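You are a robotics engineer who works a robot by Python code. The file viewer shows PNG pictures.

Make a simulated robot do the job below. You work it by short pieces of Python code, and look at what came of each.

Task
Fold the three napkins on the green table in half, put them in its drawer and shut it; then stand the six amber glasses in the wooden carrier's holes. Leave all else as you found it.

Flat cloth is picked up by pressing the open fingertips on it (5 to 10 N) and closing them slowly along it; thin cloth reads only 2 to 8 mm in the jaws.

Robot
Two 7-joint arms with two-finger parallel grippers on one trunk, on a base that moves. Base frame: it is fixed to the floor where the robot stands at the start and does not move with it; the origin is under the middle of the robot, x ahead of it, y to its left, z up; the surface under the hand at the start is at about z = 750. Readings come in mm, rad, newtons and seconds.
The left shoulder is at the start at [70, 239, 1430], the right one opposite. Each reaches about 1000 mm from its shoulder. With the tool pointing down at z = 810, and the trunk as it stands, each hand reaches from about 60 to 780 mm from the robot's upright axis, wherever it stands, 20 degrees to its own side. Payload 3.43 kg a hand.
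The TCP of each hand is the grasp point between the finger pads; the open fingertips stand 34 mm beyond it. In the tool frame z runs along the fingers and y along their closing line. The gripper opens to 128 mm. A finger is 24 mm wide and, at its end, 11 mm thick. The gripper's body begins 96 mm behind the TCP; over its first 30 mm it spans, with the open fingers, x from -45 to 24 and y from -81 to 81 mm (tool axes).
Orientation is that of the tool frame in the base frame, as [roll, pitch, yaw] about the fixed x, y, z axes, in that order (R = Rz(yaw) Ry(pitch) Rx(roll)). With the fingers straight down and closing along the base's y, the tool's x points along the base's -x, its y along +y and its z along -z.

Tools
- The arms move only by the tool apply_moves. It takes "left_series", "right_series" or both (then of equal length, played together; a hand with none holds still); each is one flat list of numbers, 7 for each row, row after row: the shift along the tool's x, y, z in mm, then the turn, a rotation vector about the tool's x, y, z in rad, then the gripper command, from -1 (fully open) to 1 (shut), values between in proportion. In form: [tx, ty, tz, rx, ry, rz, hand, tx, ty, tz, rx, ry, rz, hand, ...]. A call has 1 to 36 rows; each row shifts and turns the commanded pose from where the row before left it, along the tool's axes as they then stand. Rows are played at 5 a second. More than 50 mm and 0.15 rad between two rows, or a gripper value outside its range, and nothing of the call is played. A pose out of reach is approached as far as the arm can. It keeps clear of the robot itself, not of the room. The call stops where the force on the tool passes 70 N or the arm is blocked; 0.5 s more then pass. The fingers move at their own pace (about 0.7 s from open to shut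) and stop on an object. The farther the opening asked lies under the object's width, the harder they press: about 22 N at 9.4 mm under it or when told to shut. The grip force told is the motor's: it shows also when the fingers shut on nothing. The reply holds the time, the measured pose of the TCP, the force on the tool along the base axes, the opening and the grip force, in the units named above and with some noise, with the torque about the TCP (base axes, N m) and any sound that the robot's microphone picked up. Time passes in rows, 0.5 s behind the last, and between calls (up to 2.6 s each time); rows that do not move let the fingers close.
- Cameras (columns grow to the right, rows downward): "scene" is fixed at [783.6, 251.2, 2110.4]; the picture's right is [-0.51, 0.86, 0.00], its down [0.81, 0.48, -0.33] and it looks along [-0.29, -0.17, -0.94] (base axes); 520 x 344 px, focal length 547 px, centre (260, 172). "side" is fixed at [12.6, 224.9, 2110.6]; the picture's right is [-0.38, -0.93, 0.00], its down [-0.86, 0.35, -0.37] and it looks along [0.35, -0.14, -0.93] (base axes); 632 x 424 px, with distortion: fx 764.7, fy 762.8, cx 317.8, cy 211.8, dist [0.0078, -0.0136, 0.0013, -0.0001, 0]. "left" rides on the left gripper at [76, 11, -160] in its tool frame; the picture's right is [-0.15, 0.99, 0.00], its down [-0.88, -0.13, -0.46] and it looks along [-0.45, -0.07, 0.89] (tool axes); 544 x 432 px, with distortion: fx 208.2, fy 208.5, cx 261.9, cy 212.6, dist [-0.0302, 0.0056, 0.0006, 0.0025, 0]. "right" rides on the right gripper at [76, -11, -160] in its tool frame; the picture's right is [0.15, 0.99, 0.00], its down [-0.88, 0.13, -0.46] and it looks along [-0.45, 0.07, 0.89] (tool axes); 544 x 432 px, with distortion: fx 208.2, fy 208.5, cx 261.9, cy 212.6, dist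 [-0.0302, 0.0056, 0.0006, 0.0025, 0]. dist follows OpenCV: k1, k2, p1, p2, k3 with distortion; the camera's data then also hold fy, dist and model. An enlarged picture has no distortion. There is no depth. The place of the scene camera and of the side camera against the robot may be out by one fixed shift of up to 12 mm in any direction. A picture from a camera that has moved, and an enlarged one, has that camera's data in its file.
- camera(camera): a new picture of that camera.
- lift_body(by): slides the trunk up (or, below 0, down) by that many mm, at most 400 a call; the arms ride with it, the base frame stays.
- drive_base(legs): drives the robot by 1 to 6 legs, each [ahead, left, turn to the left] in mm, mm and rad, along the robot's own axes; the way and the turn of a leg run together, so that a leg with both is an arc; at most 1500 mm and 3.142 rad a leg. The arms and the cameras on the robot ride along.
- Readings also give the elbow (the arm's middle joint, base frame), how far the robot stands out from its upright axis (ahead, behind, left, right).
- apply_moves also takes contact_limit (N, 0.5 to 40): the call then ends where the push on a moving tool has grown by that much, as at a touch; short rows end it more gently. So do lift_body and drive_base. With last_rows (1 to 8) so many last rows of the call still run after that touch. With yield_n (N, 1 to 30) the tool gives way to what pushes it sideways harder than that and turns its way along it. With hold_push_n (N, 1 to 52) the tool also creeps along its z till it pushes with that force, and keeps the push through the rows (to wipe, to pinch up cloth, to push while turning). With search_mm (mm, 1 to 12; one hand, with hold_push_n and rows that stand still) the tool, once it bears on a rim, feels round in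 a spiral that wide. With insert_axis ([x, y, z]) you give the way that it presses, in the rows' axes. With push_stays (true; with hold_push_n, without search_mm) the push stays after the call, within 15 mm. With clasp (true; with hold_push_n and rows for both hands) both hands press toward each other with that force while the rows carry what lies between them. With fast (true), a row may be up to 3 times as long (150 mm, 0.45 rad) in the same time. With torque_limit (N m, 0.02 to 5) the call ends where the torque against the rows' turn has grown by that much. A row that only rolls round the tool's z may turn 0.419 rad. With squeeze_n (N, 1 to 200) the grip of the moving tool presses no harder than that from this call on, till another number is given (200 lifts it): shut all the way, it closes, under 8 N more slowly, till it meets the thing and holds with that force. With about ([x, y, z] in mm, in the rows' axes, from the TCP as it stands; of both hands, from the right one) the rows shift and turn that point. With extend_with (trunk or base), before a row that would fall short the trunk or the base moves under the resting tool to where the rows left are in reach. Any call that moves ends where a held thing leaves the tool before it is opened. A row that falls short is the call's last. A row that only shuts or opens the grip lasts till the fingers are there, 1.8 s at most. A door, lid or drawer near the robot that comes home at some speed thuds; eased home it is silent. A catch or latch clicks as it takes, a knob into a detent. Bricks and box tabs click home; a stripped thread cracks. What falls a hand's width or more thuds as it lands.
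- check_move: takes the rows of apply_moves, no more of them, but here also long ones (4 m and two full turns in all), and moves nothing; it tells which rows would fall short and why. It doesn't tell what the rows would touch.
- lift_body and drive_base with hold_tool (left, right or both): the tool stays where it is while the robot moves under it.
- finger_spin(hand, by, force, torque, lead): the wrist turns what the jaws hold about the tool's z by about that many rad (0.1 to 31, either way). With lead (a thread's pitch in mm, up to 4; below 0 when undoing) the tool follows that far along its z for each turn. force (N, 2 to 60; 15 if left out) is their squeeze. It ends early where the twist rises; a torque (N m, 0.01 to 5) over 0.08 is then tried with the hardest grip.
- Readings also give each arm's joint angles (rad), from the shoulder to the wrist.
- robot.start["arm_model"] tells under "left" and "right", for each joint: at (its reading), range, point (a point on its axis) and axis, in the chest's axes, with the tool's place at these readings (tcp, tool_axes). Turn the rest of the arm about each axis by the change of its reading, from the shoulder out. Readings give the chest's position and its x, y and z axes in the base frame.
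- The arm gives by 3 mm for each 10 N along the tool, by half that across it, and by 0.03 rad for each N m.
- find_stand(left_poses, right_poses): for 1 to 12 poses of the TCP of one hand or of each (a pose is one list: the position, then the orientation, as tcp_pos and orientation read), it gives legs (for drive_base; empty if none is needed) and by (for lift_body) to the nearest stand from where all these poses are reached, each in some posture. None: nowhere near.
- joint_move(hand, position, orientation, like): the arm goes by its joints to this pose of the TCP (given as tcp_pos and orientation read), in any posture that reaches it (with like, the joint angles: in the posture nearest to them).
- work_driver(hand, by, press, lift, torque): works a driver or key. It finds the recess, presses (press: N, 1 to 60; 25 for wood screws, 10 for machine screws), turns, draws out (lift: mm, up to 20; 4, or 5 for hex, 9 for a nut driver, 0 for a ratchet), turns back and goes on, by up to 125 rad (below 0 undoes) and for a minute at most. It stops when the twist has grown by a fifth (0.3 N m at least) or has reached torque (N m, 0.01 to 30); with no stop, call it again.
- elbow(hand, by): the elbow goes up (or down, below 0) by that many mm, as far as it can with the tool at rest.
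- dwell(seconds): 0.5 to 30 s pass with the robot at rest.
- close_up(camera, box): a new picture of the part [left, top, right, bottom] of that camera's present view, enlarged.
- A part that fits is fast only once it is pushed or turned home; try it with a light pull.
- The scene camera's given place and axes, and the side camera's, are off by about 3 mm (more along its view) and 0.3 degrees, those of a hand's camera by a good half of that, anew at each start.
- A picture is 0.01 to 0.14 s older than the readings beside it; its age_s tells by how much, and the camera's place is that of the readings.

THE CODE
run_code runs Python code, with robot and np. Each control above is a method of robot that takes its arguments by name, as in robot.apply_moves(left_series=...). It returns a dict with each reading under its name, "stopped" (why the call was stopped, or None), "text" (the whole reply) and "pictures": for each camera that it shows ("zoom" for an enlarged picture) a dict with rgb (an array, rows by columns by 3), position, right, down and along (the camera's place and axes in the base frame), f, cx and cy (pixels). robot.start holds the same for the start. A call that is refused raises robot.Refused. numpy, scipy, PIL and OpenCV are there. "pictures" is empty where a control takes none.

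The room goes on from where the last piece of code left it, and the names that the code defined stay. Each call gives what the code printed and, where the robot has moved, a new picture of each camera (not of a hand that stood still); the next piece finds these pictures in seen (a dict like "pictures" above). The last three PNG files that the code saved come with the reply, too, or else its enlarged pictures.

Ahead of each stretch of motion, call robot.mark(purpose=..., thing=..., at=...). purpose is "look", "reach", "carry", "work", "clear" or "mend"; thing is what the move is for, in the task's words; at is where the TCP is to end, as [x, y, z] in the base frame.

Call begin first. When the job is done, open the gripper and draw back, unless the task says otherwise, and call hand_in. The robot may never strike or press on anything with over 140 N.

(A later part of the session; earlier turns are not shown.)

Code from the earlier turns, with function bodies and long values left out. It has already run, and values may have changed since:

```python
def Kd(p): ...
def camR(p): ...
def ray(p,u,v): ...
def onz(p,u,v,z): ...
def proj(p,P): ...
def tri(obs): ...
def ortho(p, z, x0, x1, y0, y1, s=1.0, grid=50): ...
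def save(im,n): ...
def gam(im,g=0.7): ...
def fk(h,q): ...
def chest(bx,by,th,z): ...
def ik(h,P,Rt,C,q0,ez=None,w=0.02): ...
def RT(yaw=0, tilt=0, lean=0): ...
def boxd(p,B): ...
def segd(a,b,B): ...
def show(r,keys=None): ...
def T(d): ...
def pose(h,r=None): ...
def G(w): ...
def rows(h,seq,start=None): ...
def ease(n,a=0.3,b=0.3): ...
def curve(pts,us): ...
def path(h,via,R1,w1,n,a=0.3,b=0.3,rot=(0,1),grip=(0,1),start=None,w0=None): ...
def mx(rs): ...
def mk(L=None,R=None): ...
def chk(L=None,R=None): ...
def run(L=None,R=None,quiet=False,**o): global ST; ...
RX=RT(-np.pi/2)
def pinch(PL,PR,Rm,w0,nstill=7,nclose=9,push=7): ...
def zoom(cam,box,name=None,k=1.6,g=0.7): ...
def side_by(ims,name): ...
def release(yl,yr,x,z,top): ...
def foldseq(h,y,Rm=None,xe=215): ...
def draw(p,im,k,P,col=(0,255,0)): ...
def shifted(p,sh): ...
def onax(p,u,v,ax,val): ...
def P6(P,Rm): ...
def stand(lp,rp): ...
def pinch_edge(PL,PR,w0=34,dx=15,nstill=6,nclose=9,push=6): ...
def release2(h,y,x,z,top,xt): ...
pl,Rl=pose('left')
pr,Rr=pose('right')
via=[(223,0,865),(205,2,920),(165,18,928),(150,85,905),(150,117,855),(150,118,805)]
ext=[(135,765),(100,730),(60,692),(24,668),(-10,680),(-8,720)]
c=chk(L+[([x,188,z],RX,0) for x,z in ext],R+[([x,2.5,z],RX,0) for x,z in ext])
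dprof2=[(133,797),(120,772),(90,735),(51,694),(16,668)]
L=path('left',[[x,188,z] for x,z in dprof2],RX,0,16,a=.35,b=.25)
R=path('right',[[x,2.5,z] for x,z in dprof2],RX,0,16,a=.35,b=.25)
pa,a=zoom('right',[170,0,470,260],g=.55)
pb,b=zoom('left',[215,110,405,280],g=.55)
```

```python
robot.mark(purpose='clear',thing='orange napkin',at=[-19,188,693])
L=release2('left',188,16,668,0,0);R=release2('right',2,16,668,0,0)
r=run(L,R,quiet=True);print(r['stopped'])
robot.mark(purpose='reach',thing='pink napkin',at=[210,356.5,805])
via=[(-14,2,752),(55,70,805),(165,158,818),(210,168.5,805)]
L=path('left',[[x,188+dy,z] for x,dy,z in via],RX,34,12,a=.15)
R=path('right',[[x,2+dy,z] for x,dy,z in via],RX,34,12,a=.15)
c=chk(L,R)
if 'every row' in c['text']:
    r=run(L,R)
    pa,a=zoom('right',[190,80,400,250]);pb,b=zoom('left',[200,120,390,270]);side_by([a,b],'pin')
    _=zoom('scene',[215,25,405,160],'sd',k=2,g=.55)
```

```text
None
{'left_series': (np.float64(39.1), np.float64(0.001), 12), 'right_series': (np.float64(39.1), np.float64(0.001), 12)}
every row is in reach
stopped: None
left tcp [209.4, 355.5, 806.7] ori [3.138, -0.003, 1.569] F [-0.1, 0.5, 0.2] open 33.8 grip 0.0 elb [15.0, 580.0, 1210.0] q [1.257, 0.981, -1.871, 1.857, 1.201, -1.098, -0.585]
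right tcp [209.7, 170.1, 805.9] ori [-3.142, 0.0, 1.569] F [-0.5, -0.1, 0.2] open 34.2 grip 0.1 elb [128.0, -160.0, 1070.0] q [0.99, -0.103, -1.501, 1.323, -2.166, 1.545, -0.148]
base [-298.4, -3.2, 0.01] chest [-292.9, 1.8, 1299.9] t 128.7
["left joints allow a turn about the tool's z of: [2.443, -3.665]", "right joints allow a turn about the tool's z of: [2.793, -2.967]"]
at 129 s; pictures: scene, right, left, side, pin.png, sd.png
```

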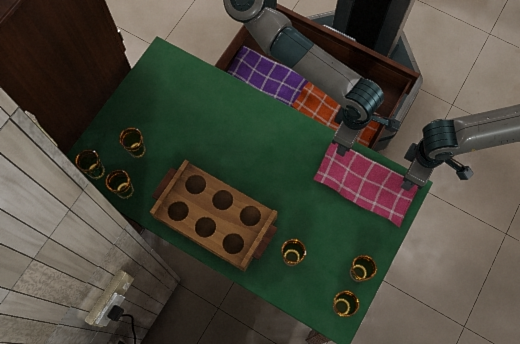

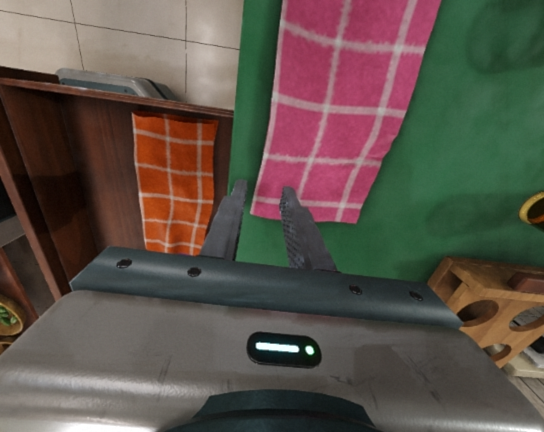

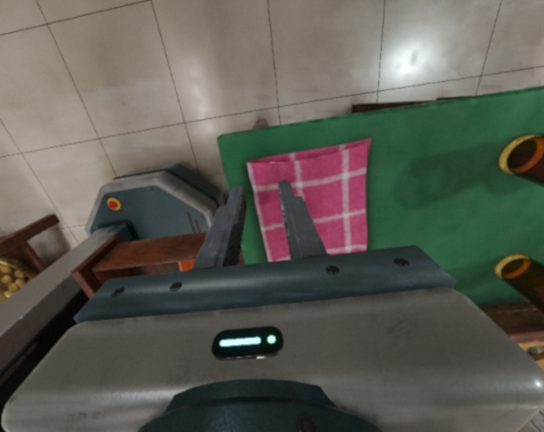

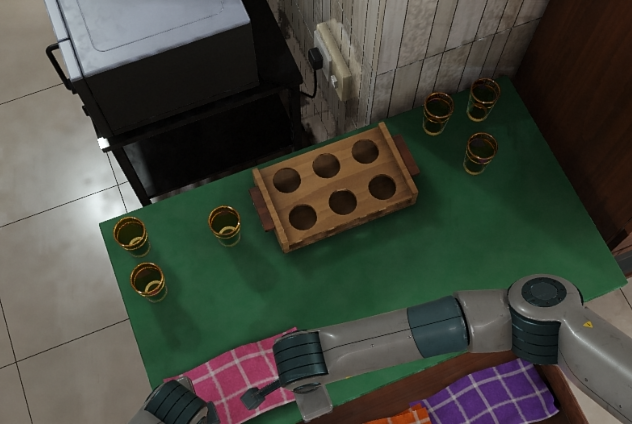

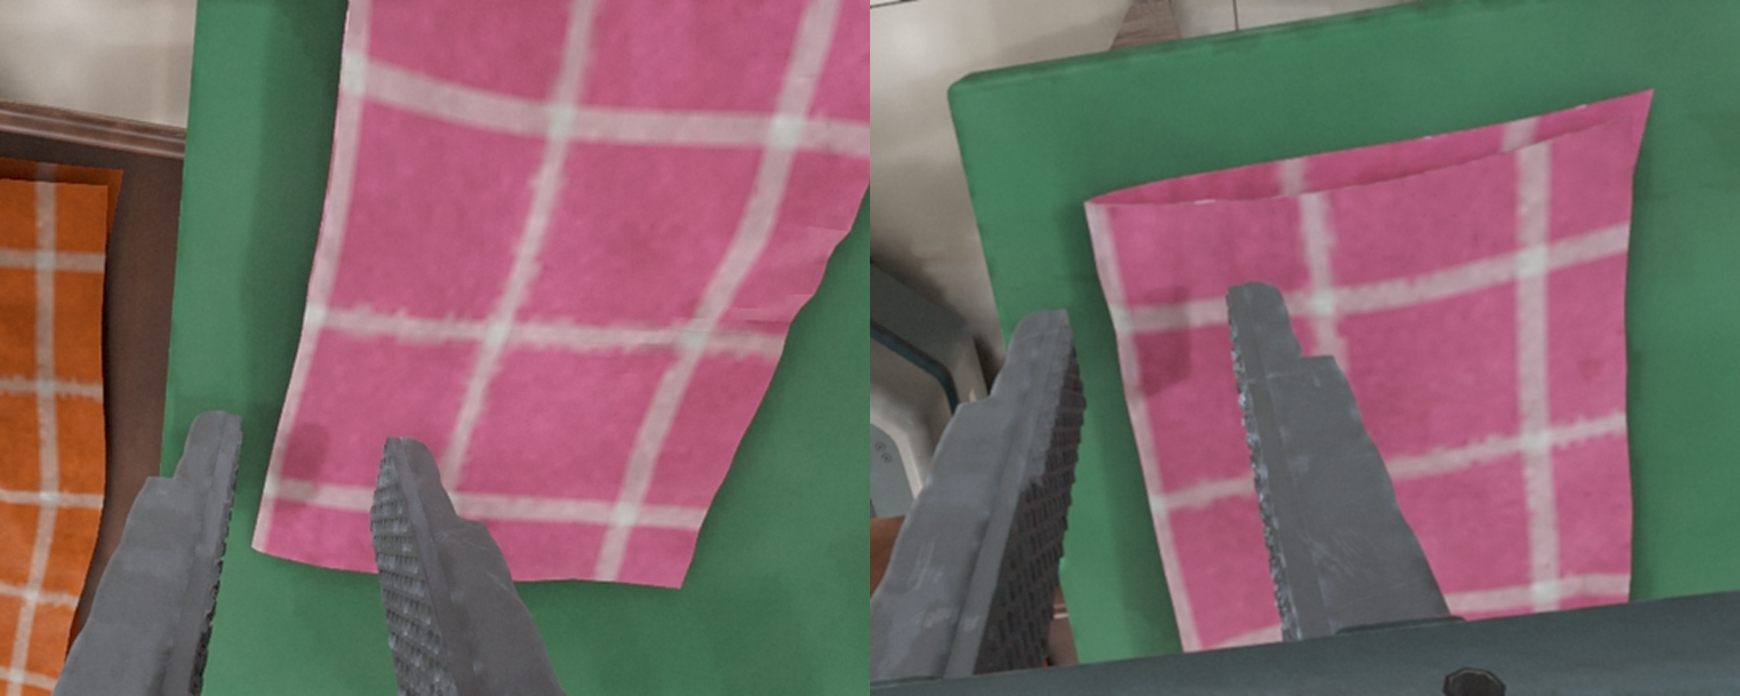

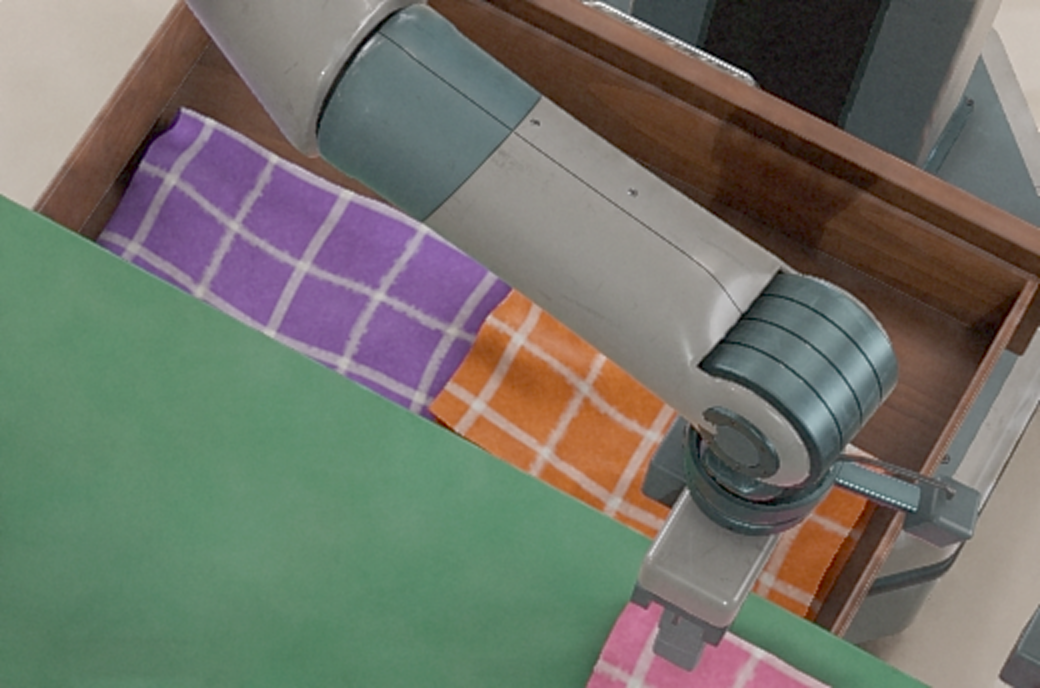

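```python
robot.mark(purpose='reach',thing='pink napkin',at=[225,356,787])
r=pinch_edge([210.5,356,796],[210,170.5,796],nstill=5)
pa,a=zoom('right',[190,80,400,250]);pb,b=zoom('left',[200,120,390,270]);side_by([a,b],'pin')
```

```text
stopped: None
left tcp [224.2, 354.5, 787.2] ori [-3.138, 0.0, 1.574] F [-4.7, -1.3, 6.5] open 8.7 grip 20.3 elb [27.0, 568.0, 1197.0] q [1.227, 0.937, -1.862, 1.763, 1.223, -1.07, -0.63]
right tcp [223.9, 172.0, 785.7] ori [-3.136, -0.005, 1.569] F [-3.5, 3.3, 4.4] open 1.9 grip 22.0 elb [125.0, -152.0, 1068.0] q [0.981, -0.124, -1.508, 1.218, -2.162, 1.487, -0.213]
base [-298.4, -3.2, 0.01] chest [-294.8, 1.4, 1299.9] t 132.4
["left joints allow a turn about the tool's z of: [2.443, -3.665]", "right joints allow a turn about the tool's z of: [2.967, -2.793]"]
at 132 s; pictures: scene, right, left, side, pin.png
```

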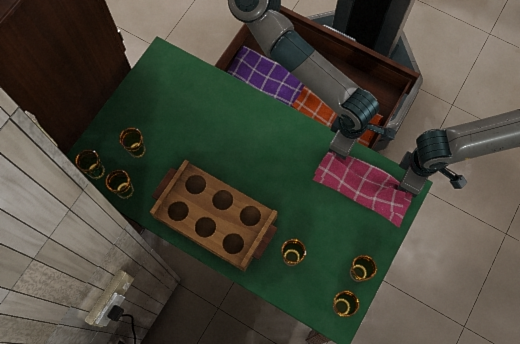

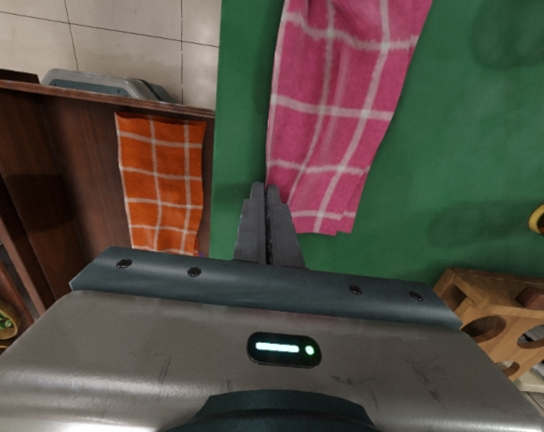

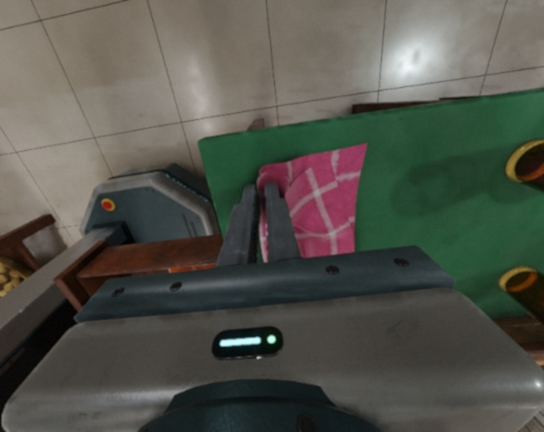

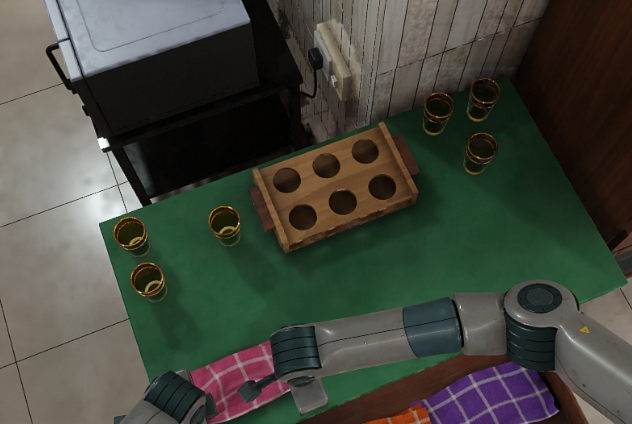

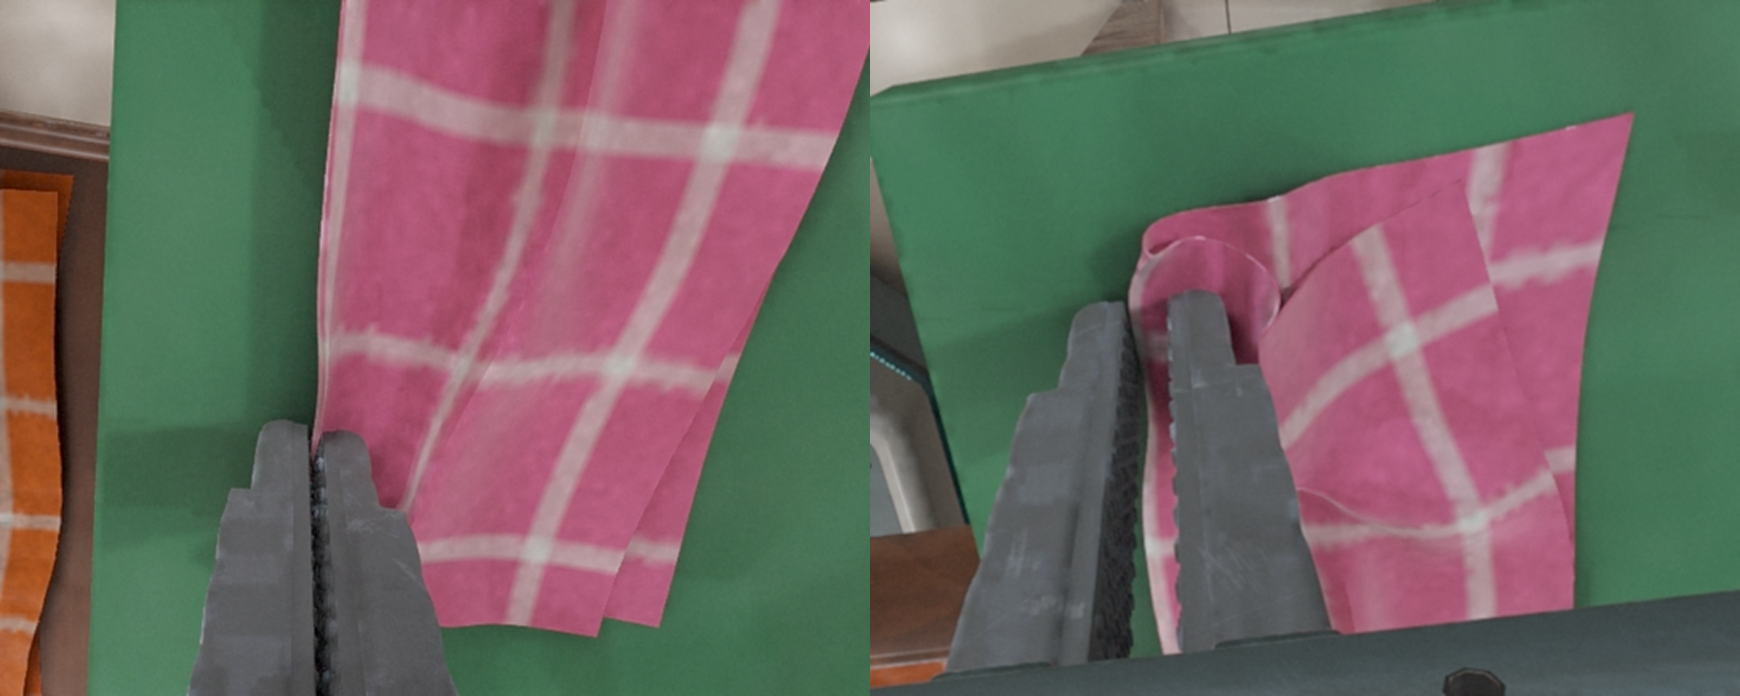

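```python
pb,b=zoom('left',[225,135,345,255],k=1.7);_,a=zoom('scene',[370,165,435,232],k=1.7);side_by([b,a],'pin')
_,a=zoom('side',[150,330,310,424],'sd',k=1.8)
```

```text
at 132 s; pictures: pin.png, sd.png
```

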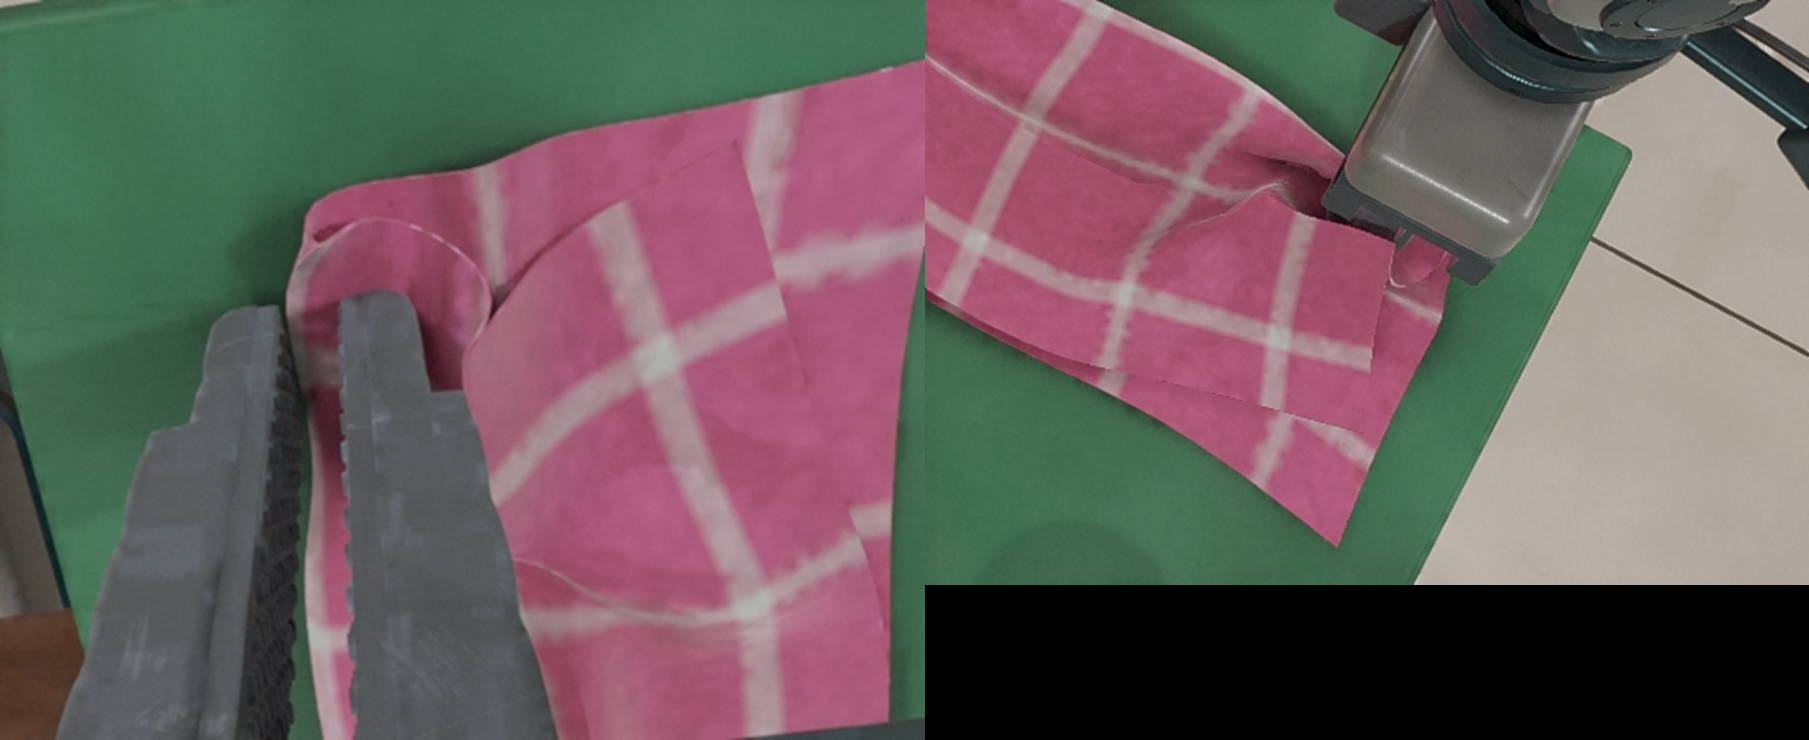

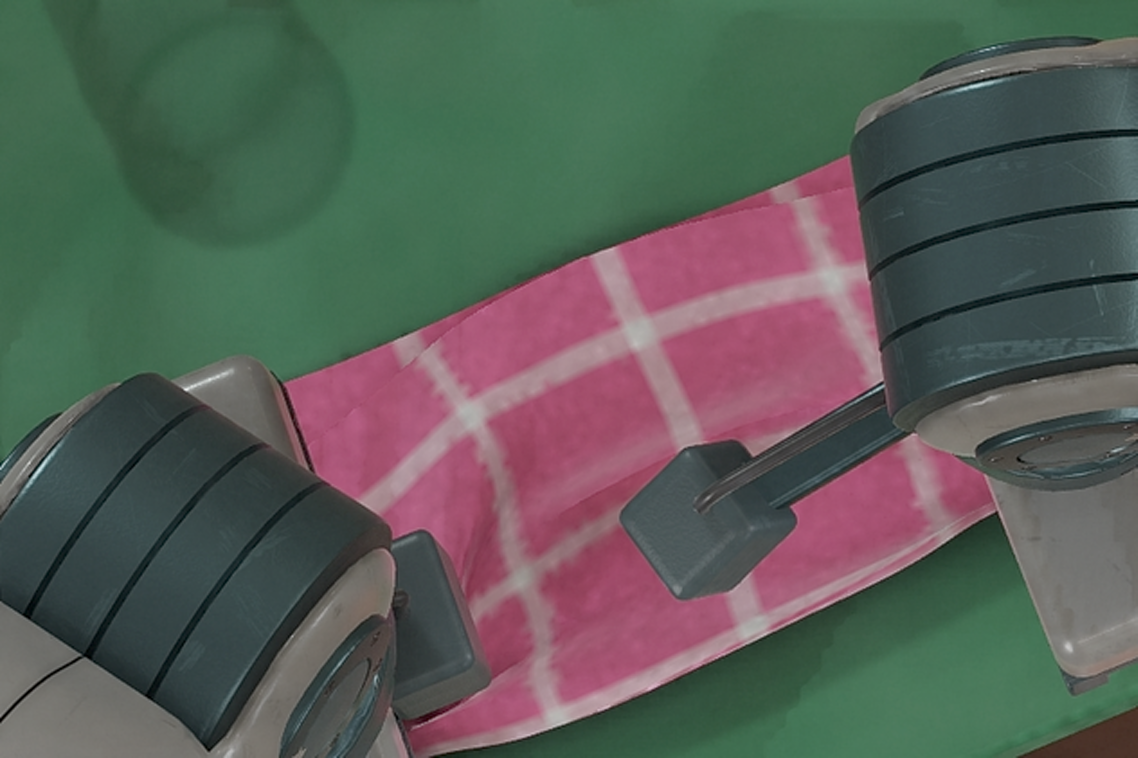

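```python
robot.mark(purpose='carry',thing='pink napkin',at=[222,355,850])
pl,Rl=pose('left');pr,Rr=pose('right')
L=path('left',[[222,355.5,852]],RX,0,7,a=.4,b=.2,w0=0)
R=path('right',[[222,171,852]],RX,0,7,a=.4,b=.2,w0=0)
r=run(L,R)
pa,a=zoom('right',[190,40,400,250]);pb,b=zoom('left',[215,120,375,260]);side_by([a,b],'pin')
_=zoom('scene',[305,125,440,235],'sd',k=2)
```

```text
stopped: None
left tcp [223.2, 354.5, 850.1] ori [3.14, 0.005, 1.574] F [0.5, -4.0, 0.3] open 2.3 grip 5.4 elb [14.0, 585.0, 1227.0] q [1.312, 1.002, -1.819, 1.881, 1.274, -1.175, -0.618]
right tcp [222.7, 170.8, 849.3] ori [3.135, 0.0, 1.572] F [-0.2, 4.1, -0.9] open 1.9 grip 22.5 elb [143.0, -161.0, 1095.0] q [1.056, -0.099, -1.473, 1.36, -2.114, 1.595, -0.136]
base [-298.4, -3.2, 0.01] chest [-292.8, 1.8, 1299.9] t 134.2
["left joints allow a turn about the tool's z of: [2.443, -3.665]", "right joints allow a turn about the tool's z of: [2.967, -2.967]"]
at 134 s; pictures: scene, right, left, side, pin.png, sd.png
```

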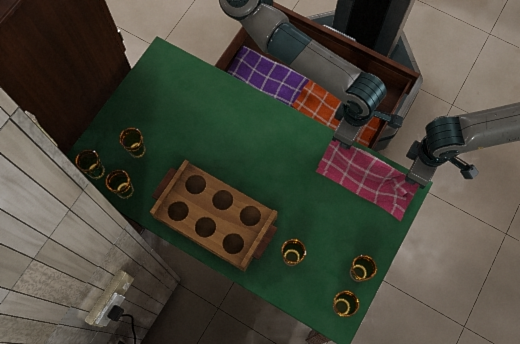

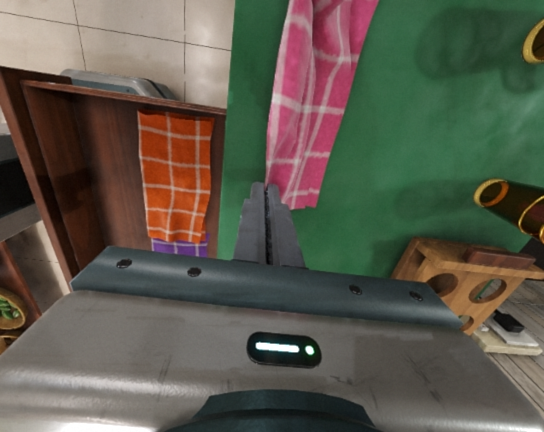

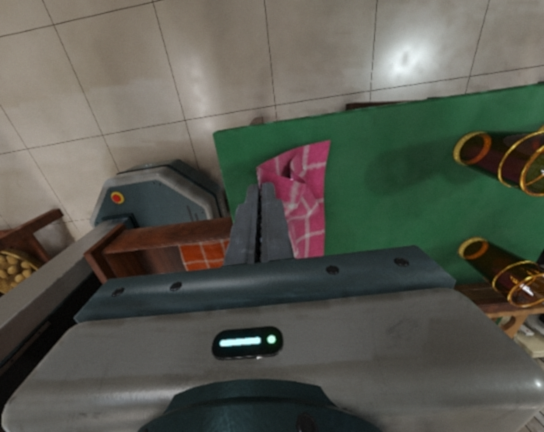

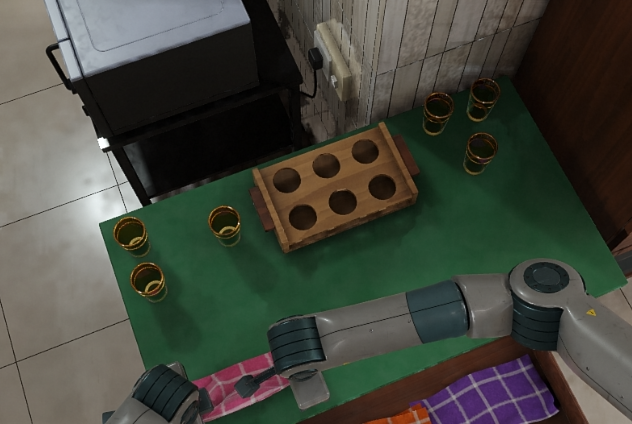

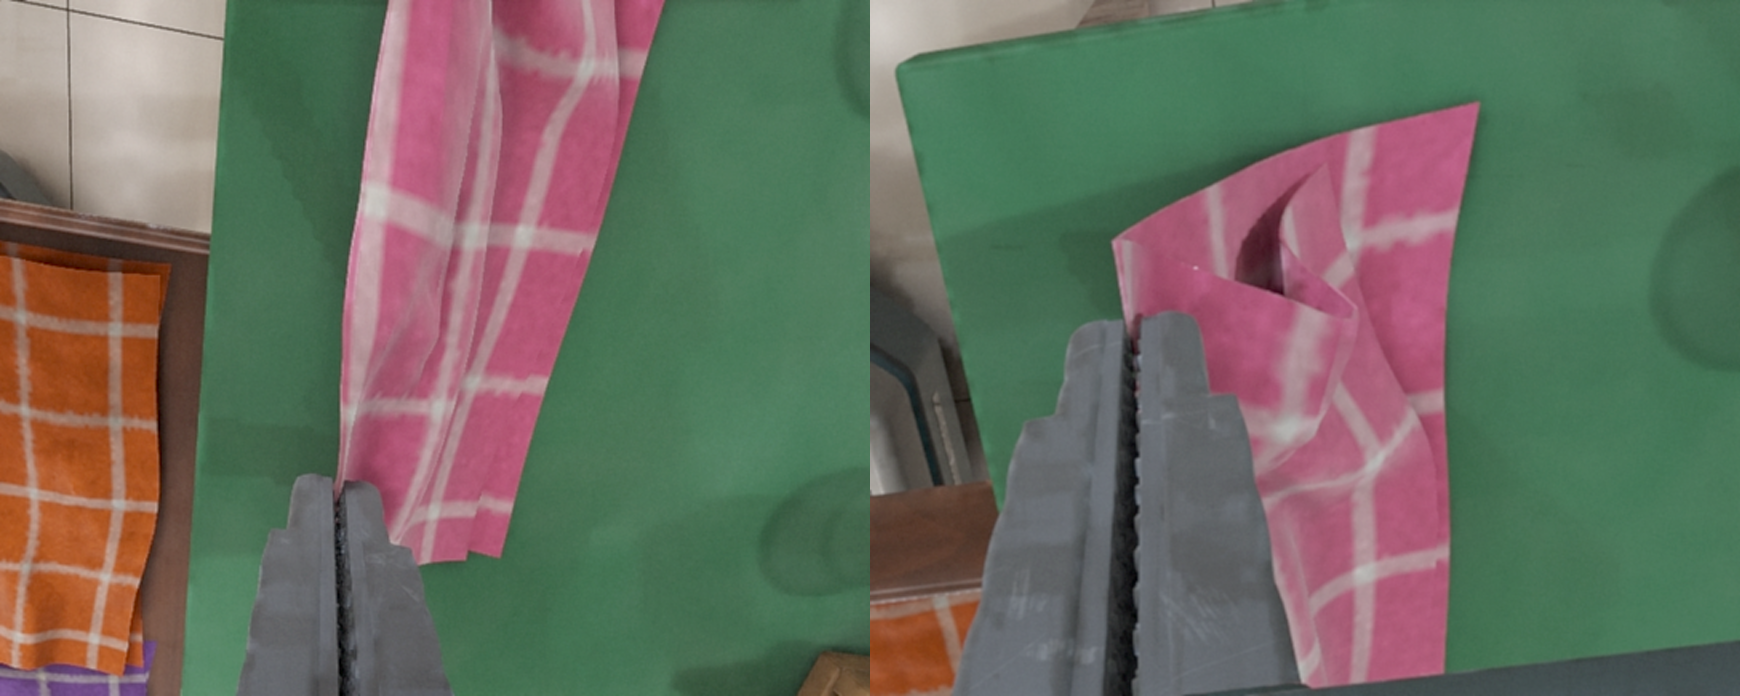

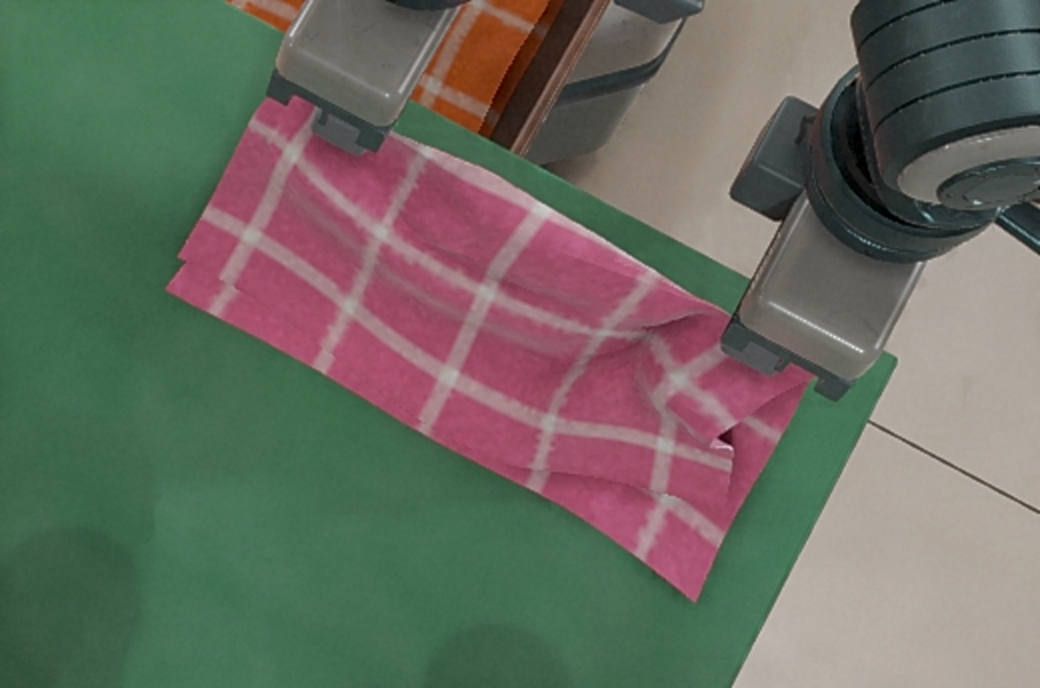

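```python
robot.mark(purpose='carry',thing='pink napkin',at=[215,350,925])
L=path('left',[[220,351,880],[215,350,928]],RX,0,6,a=.3,b=.3,w0=0)
R=path('right',[[220,174,880],[215,174.5,928]],RX,0,6,a=.3,b=.3,w0=0)
r=run(L,R)
pa,a=zoom('right',[190,0,400,230]);pb,b=zoom('left',[215,120,345,240]);side_by([a,b],'pin')
_=zoom('scene',[315,115,450,225],'sd',k=2)
```

```text
stopped: None
left tcp [215.7, 351.9, 928.6] ori [-3.14, -0.005, 1.566] F [0.4, -0.2, 0.5] open 2.3 grip 5.9 elb [4.0, 597.0, 1263.0] q [1.445, 1.052, -1.787, 2.004, 1.365, -1.309, -0.597]
right tcp [215.1, 174.1, 928.1] ori [3.142, 0.009, 1.571] F [0.0, 0.5, -0.8] open 1.9 grip 22.4 elb [159.0, -158.0, 1128.0] q [1.138, -0.108, -1.395, 1.464, -2.033, 1.737, -0.066]
base [-298.4, -3.2, 0.01] chest [-292.7, 2.0, 1299.7] t 135.8
["left joints allow a turn about the tool's z of: [2.443, -3.665]", "right joints allow a turn about the tool's z of: [3.316, -2.967]"]
at 137 s; pictures: scene, right, left, side, pin.png, sd.png
```

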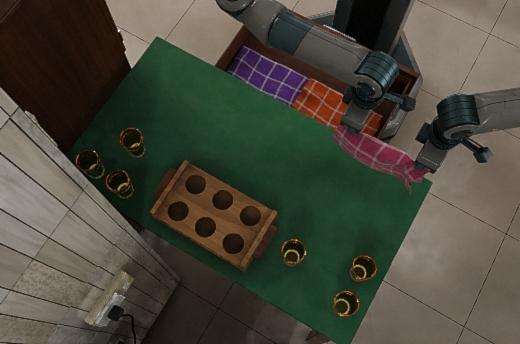

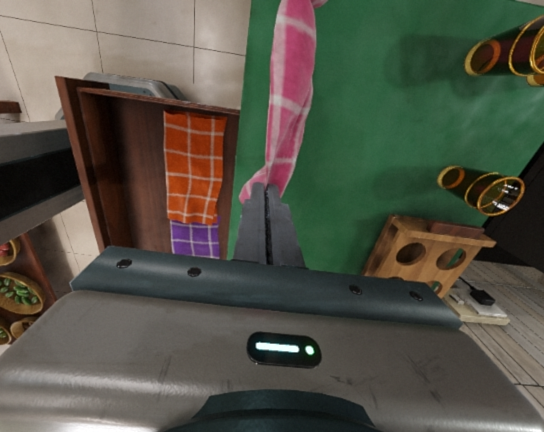

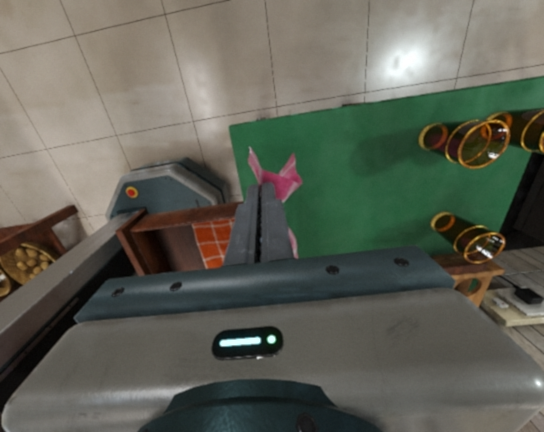

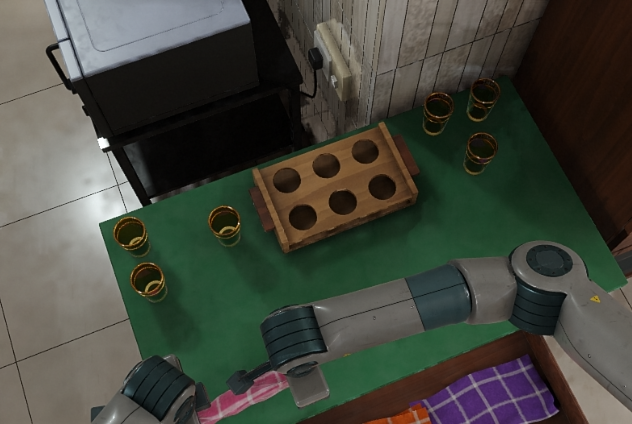

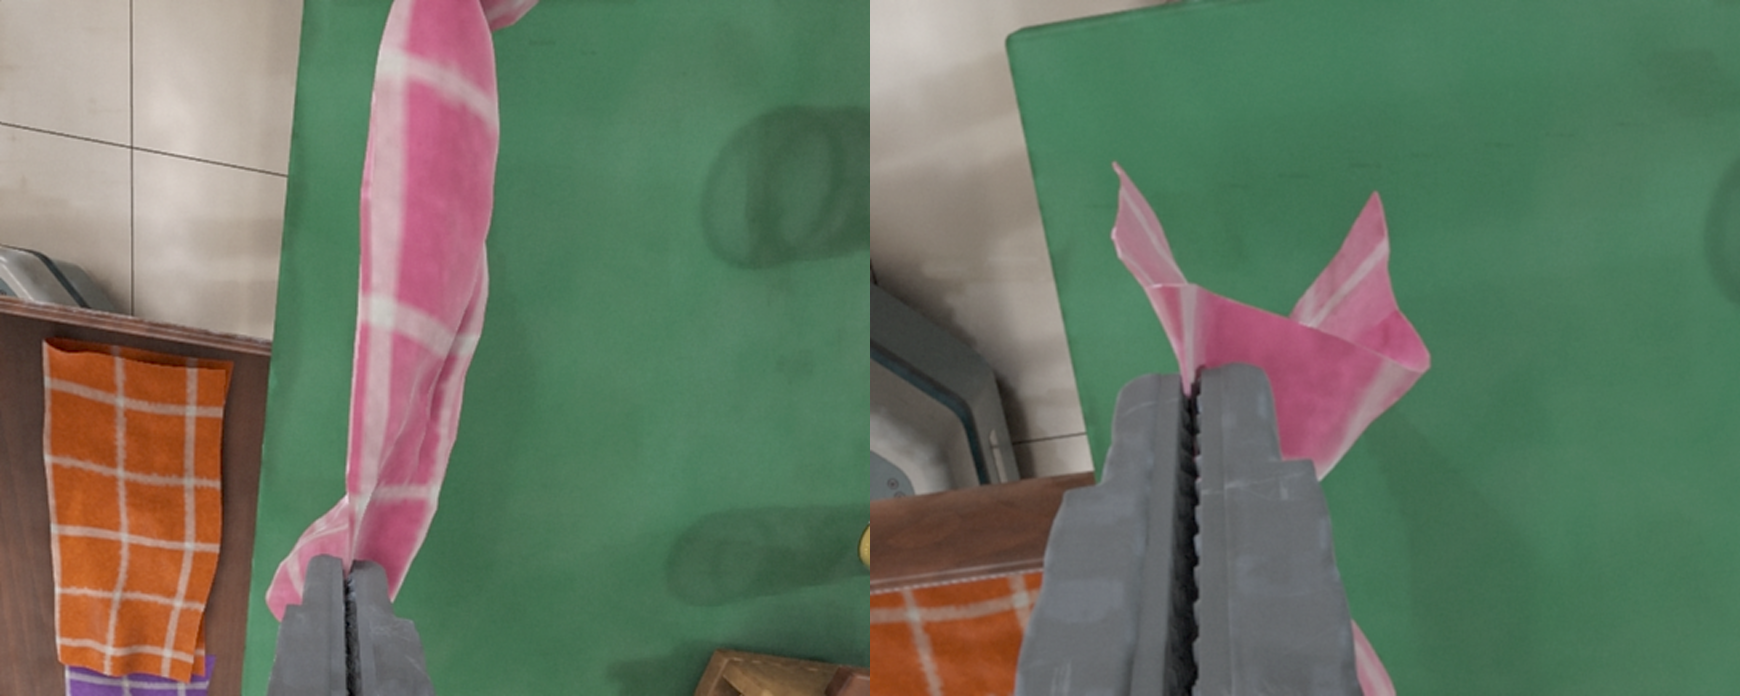

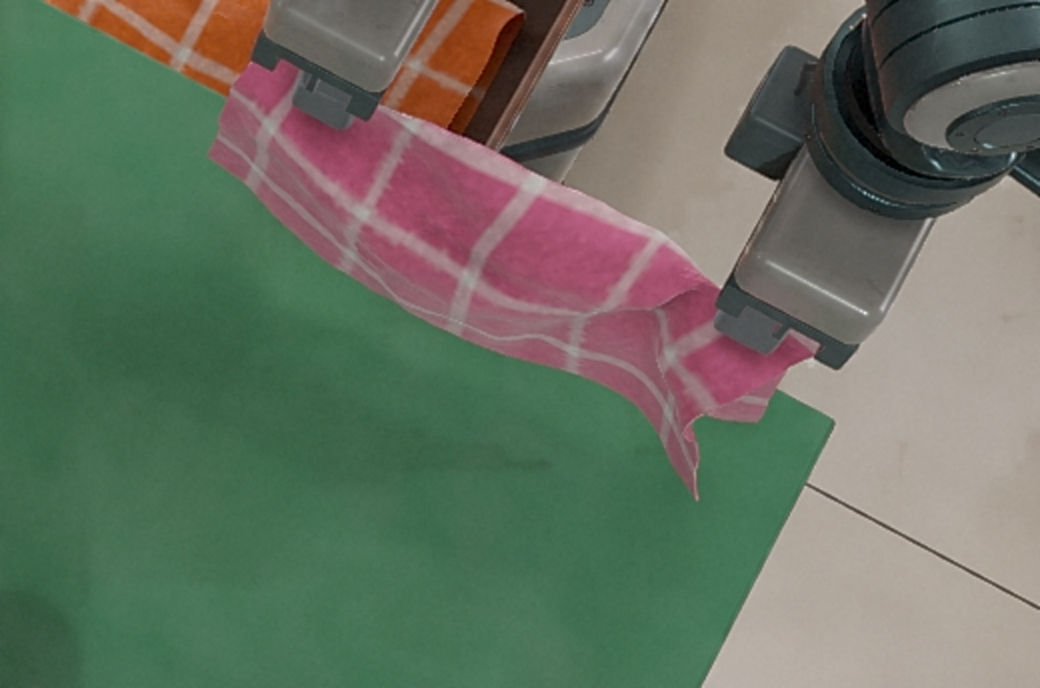

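```python
robot.mark(purpose='carry',thing='pink napkin',at=[112,184,810])
via=[(165,-35,926),(122,-120,902),(112,-165,856),(112,-168,810)]
L=path('left',[[x,352+dy,z] for x,dy,z in via],RX,0,15,a=.25,b=.3,w0=0)
R=path('right',[[x,174+dy,z] for x,dy,z in via],RX,0,15,a=.25,b=.3,w0=0)
ext=[(85,780),(45,742),(4,698),(-34,669),(-58,680),(-56,720),(-50,770)]
c=chk(L+[([x,184,z],RX,0) for x,z in ext],R+[([x,6,z],RX,0) for x,z in ext])
if 'every row' in c['text']:
    r=run(L,R)
    pa,a=zoom('right',[170,0,400,260],g=.55);pb,b=zoom('left',[180,70,360,240],g=.55);side_by([a,b],'pin')
    _=zoom('scene',[260,50,410,160],'sd',k=2,g=.55)
```

```text
{'left_series': (np.float64(60.1), np.float64(0.001), 22), 'right_series': (np.float64(60.1), np.float64(0.001), 22)}
every row is in reach
stopped: None
left tcp [112.0, 183.7, 809.5] ori [3.14, 0.0, 1.566] F [0.0, -0.1, 0.6] open 2.3 grip 6.4 elb [78.0, 502.0, 1155.0] q [1.164, 0.724, -1.873, 2.162, 0.974, -1.299, -0.012]
right tcp [112.2, 5.8, 809.6] ori [3.142, -0.002, 1.571] F [-0.3, 0.1, 0.3] open 1.9 grip 21.8 elb [127.0, -332.0, 1072.0] q [1.004, 0.3, -1.66, 1.965, -2.175, 1.552, 0.134]
base [-298.4, -3.2, 0.01] chest [-293.1, 0.1, 1299.2] t 140.6
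["left joints allow a turn about the tool's z of: [3.316, -3.665]", "right joints allow a turn about the tool's z of: [3.316, -3.665]"]
at 141 s; pictures: scene, right, left, side, pin.png, sd.png
```

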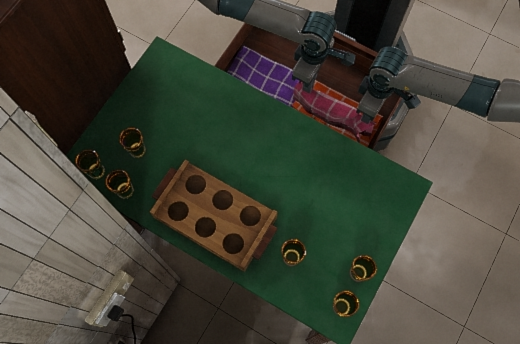

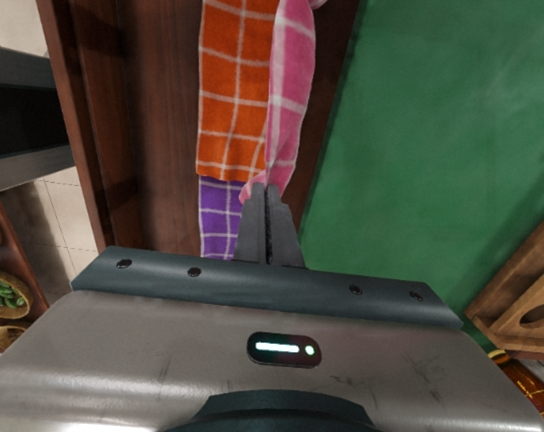

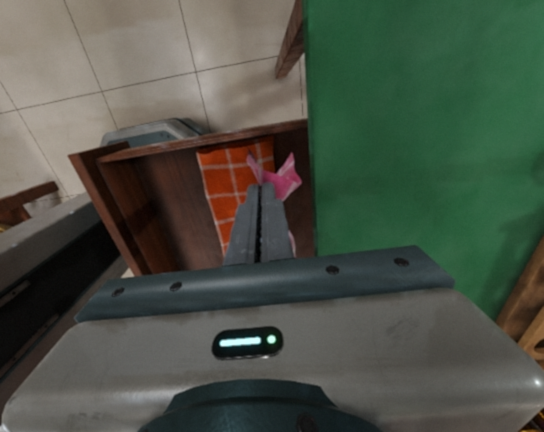

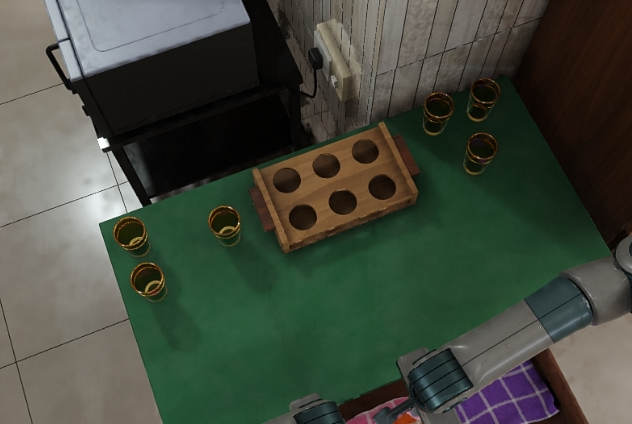

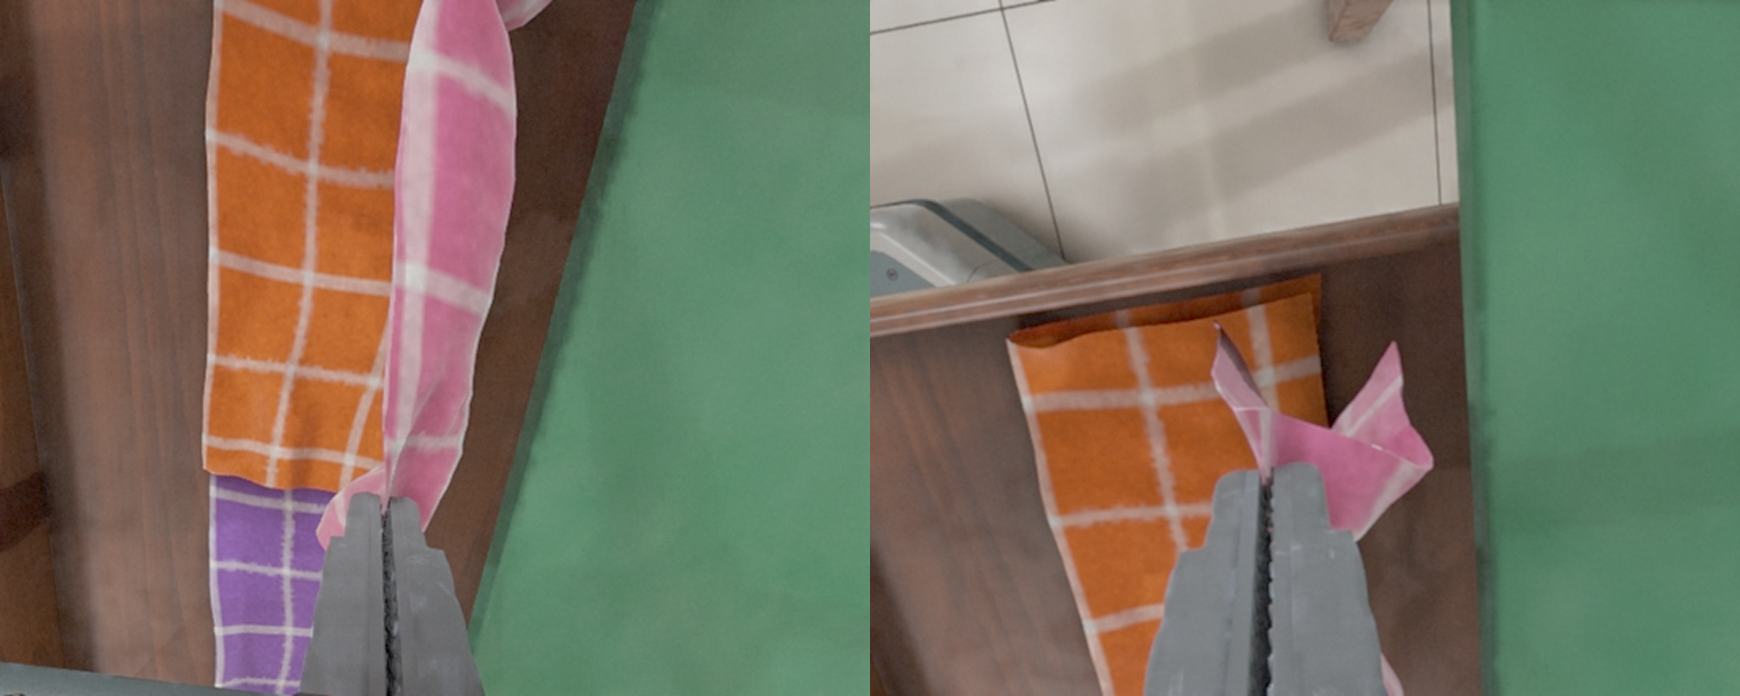

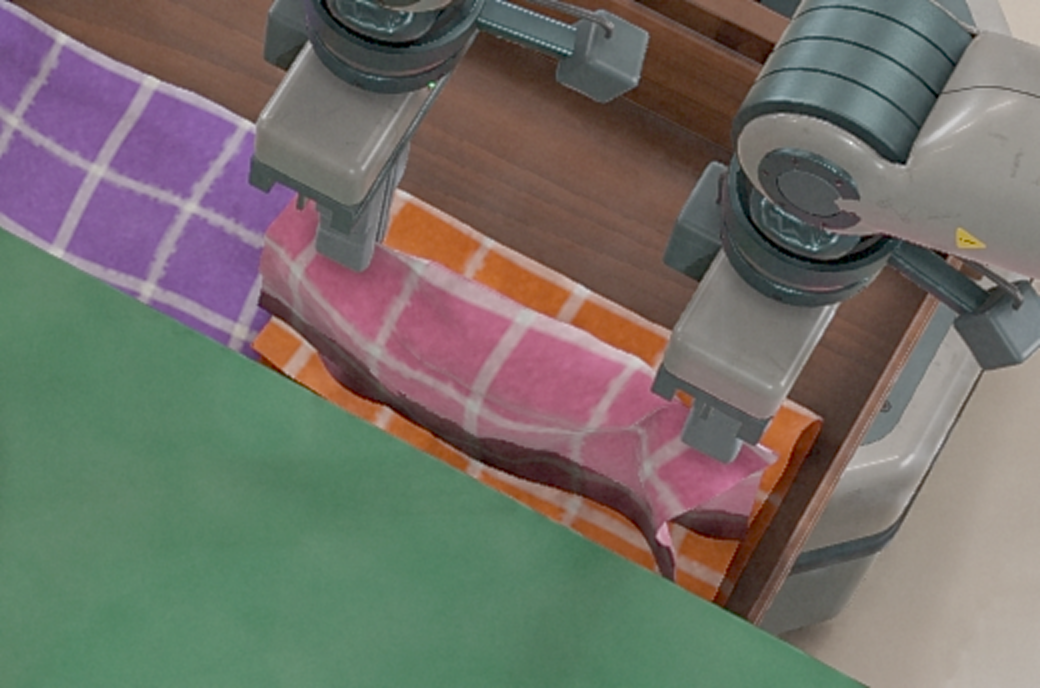

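```python
robot.mark(purpose='carry',thing='pink napkin',at=[-34,184,669])
pp=[(100,787),(70,764),(35,734),(-3,697),(-34,669)]
L=path('left',[[x,184,z] for x,z in pp],RX,0,15,a=.2,b=.25)
R=path('right',[[x,5.5,z] for x,z in pp],RX,0,15,a=.2,b=.25)
r=run(L,R)
pa,a=zoom('right',[170,0,470,260],g=.55);pb,b=zoom('left',[215,110,405,280],g=.55);side_by([a,b],'pin')
_=zoom('scene',[270,40,420,150],'sd',k=2,g=.55)
```

```text
stopped: None
left tcp [-32.9, 182.8, 671.2] ori [3.138, 0.002, 1.574] F [2.0, 0.2, 6.1] open 2.3 grip 5.9 elb [11.0, 488.0, 1045.0] q [0.803, 0.681, -2.021, 2.114, 0.497, -1.237, 0.208]
right tcp [-33.5, 5.3, 668.8] ori [3.14, -0.002, 1.571] F [0.3, 0.7, -0.1] open 1.9 grip 21.2 elb [40.1, -319.0, 971.0] q [0.702, 0.264, -1.873, 1.911, -2.552, 1.456, 0.286]
base [-298.4, -3.2, 0.01] chest [-294.6, -0.1, 1299.3] t 144.4
["left joints allow a turn about the tool's z of: [3.665, -4.538]", "right joints allow a turn about the tool's z of: [3.142, -3.84]"]
at 144 s; pictures: scene, right, left, side, pin.png, sd.png
```

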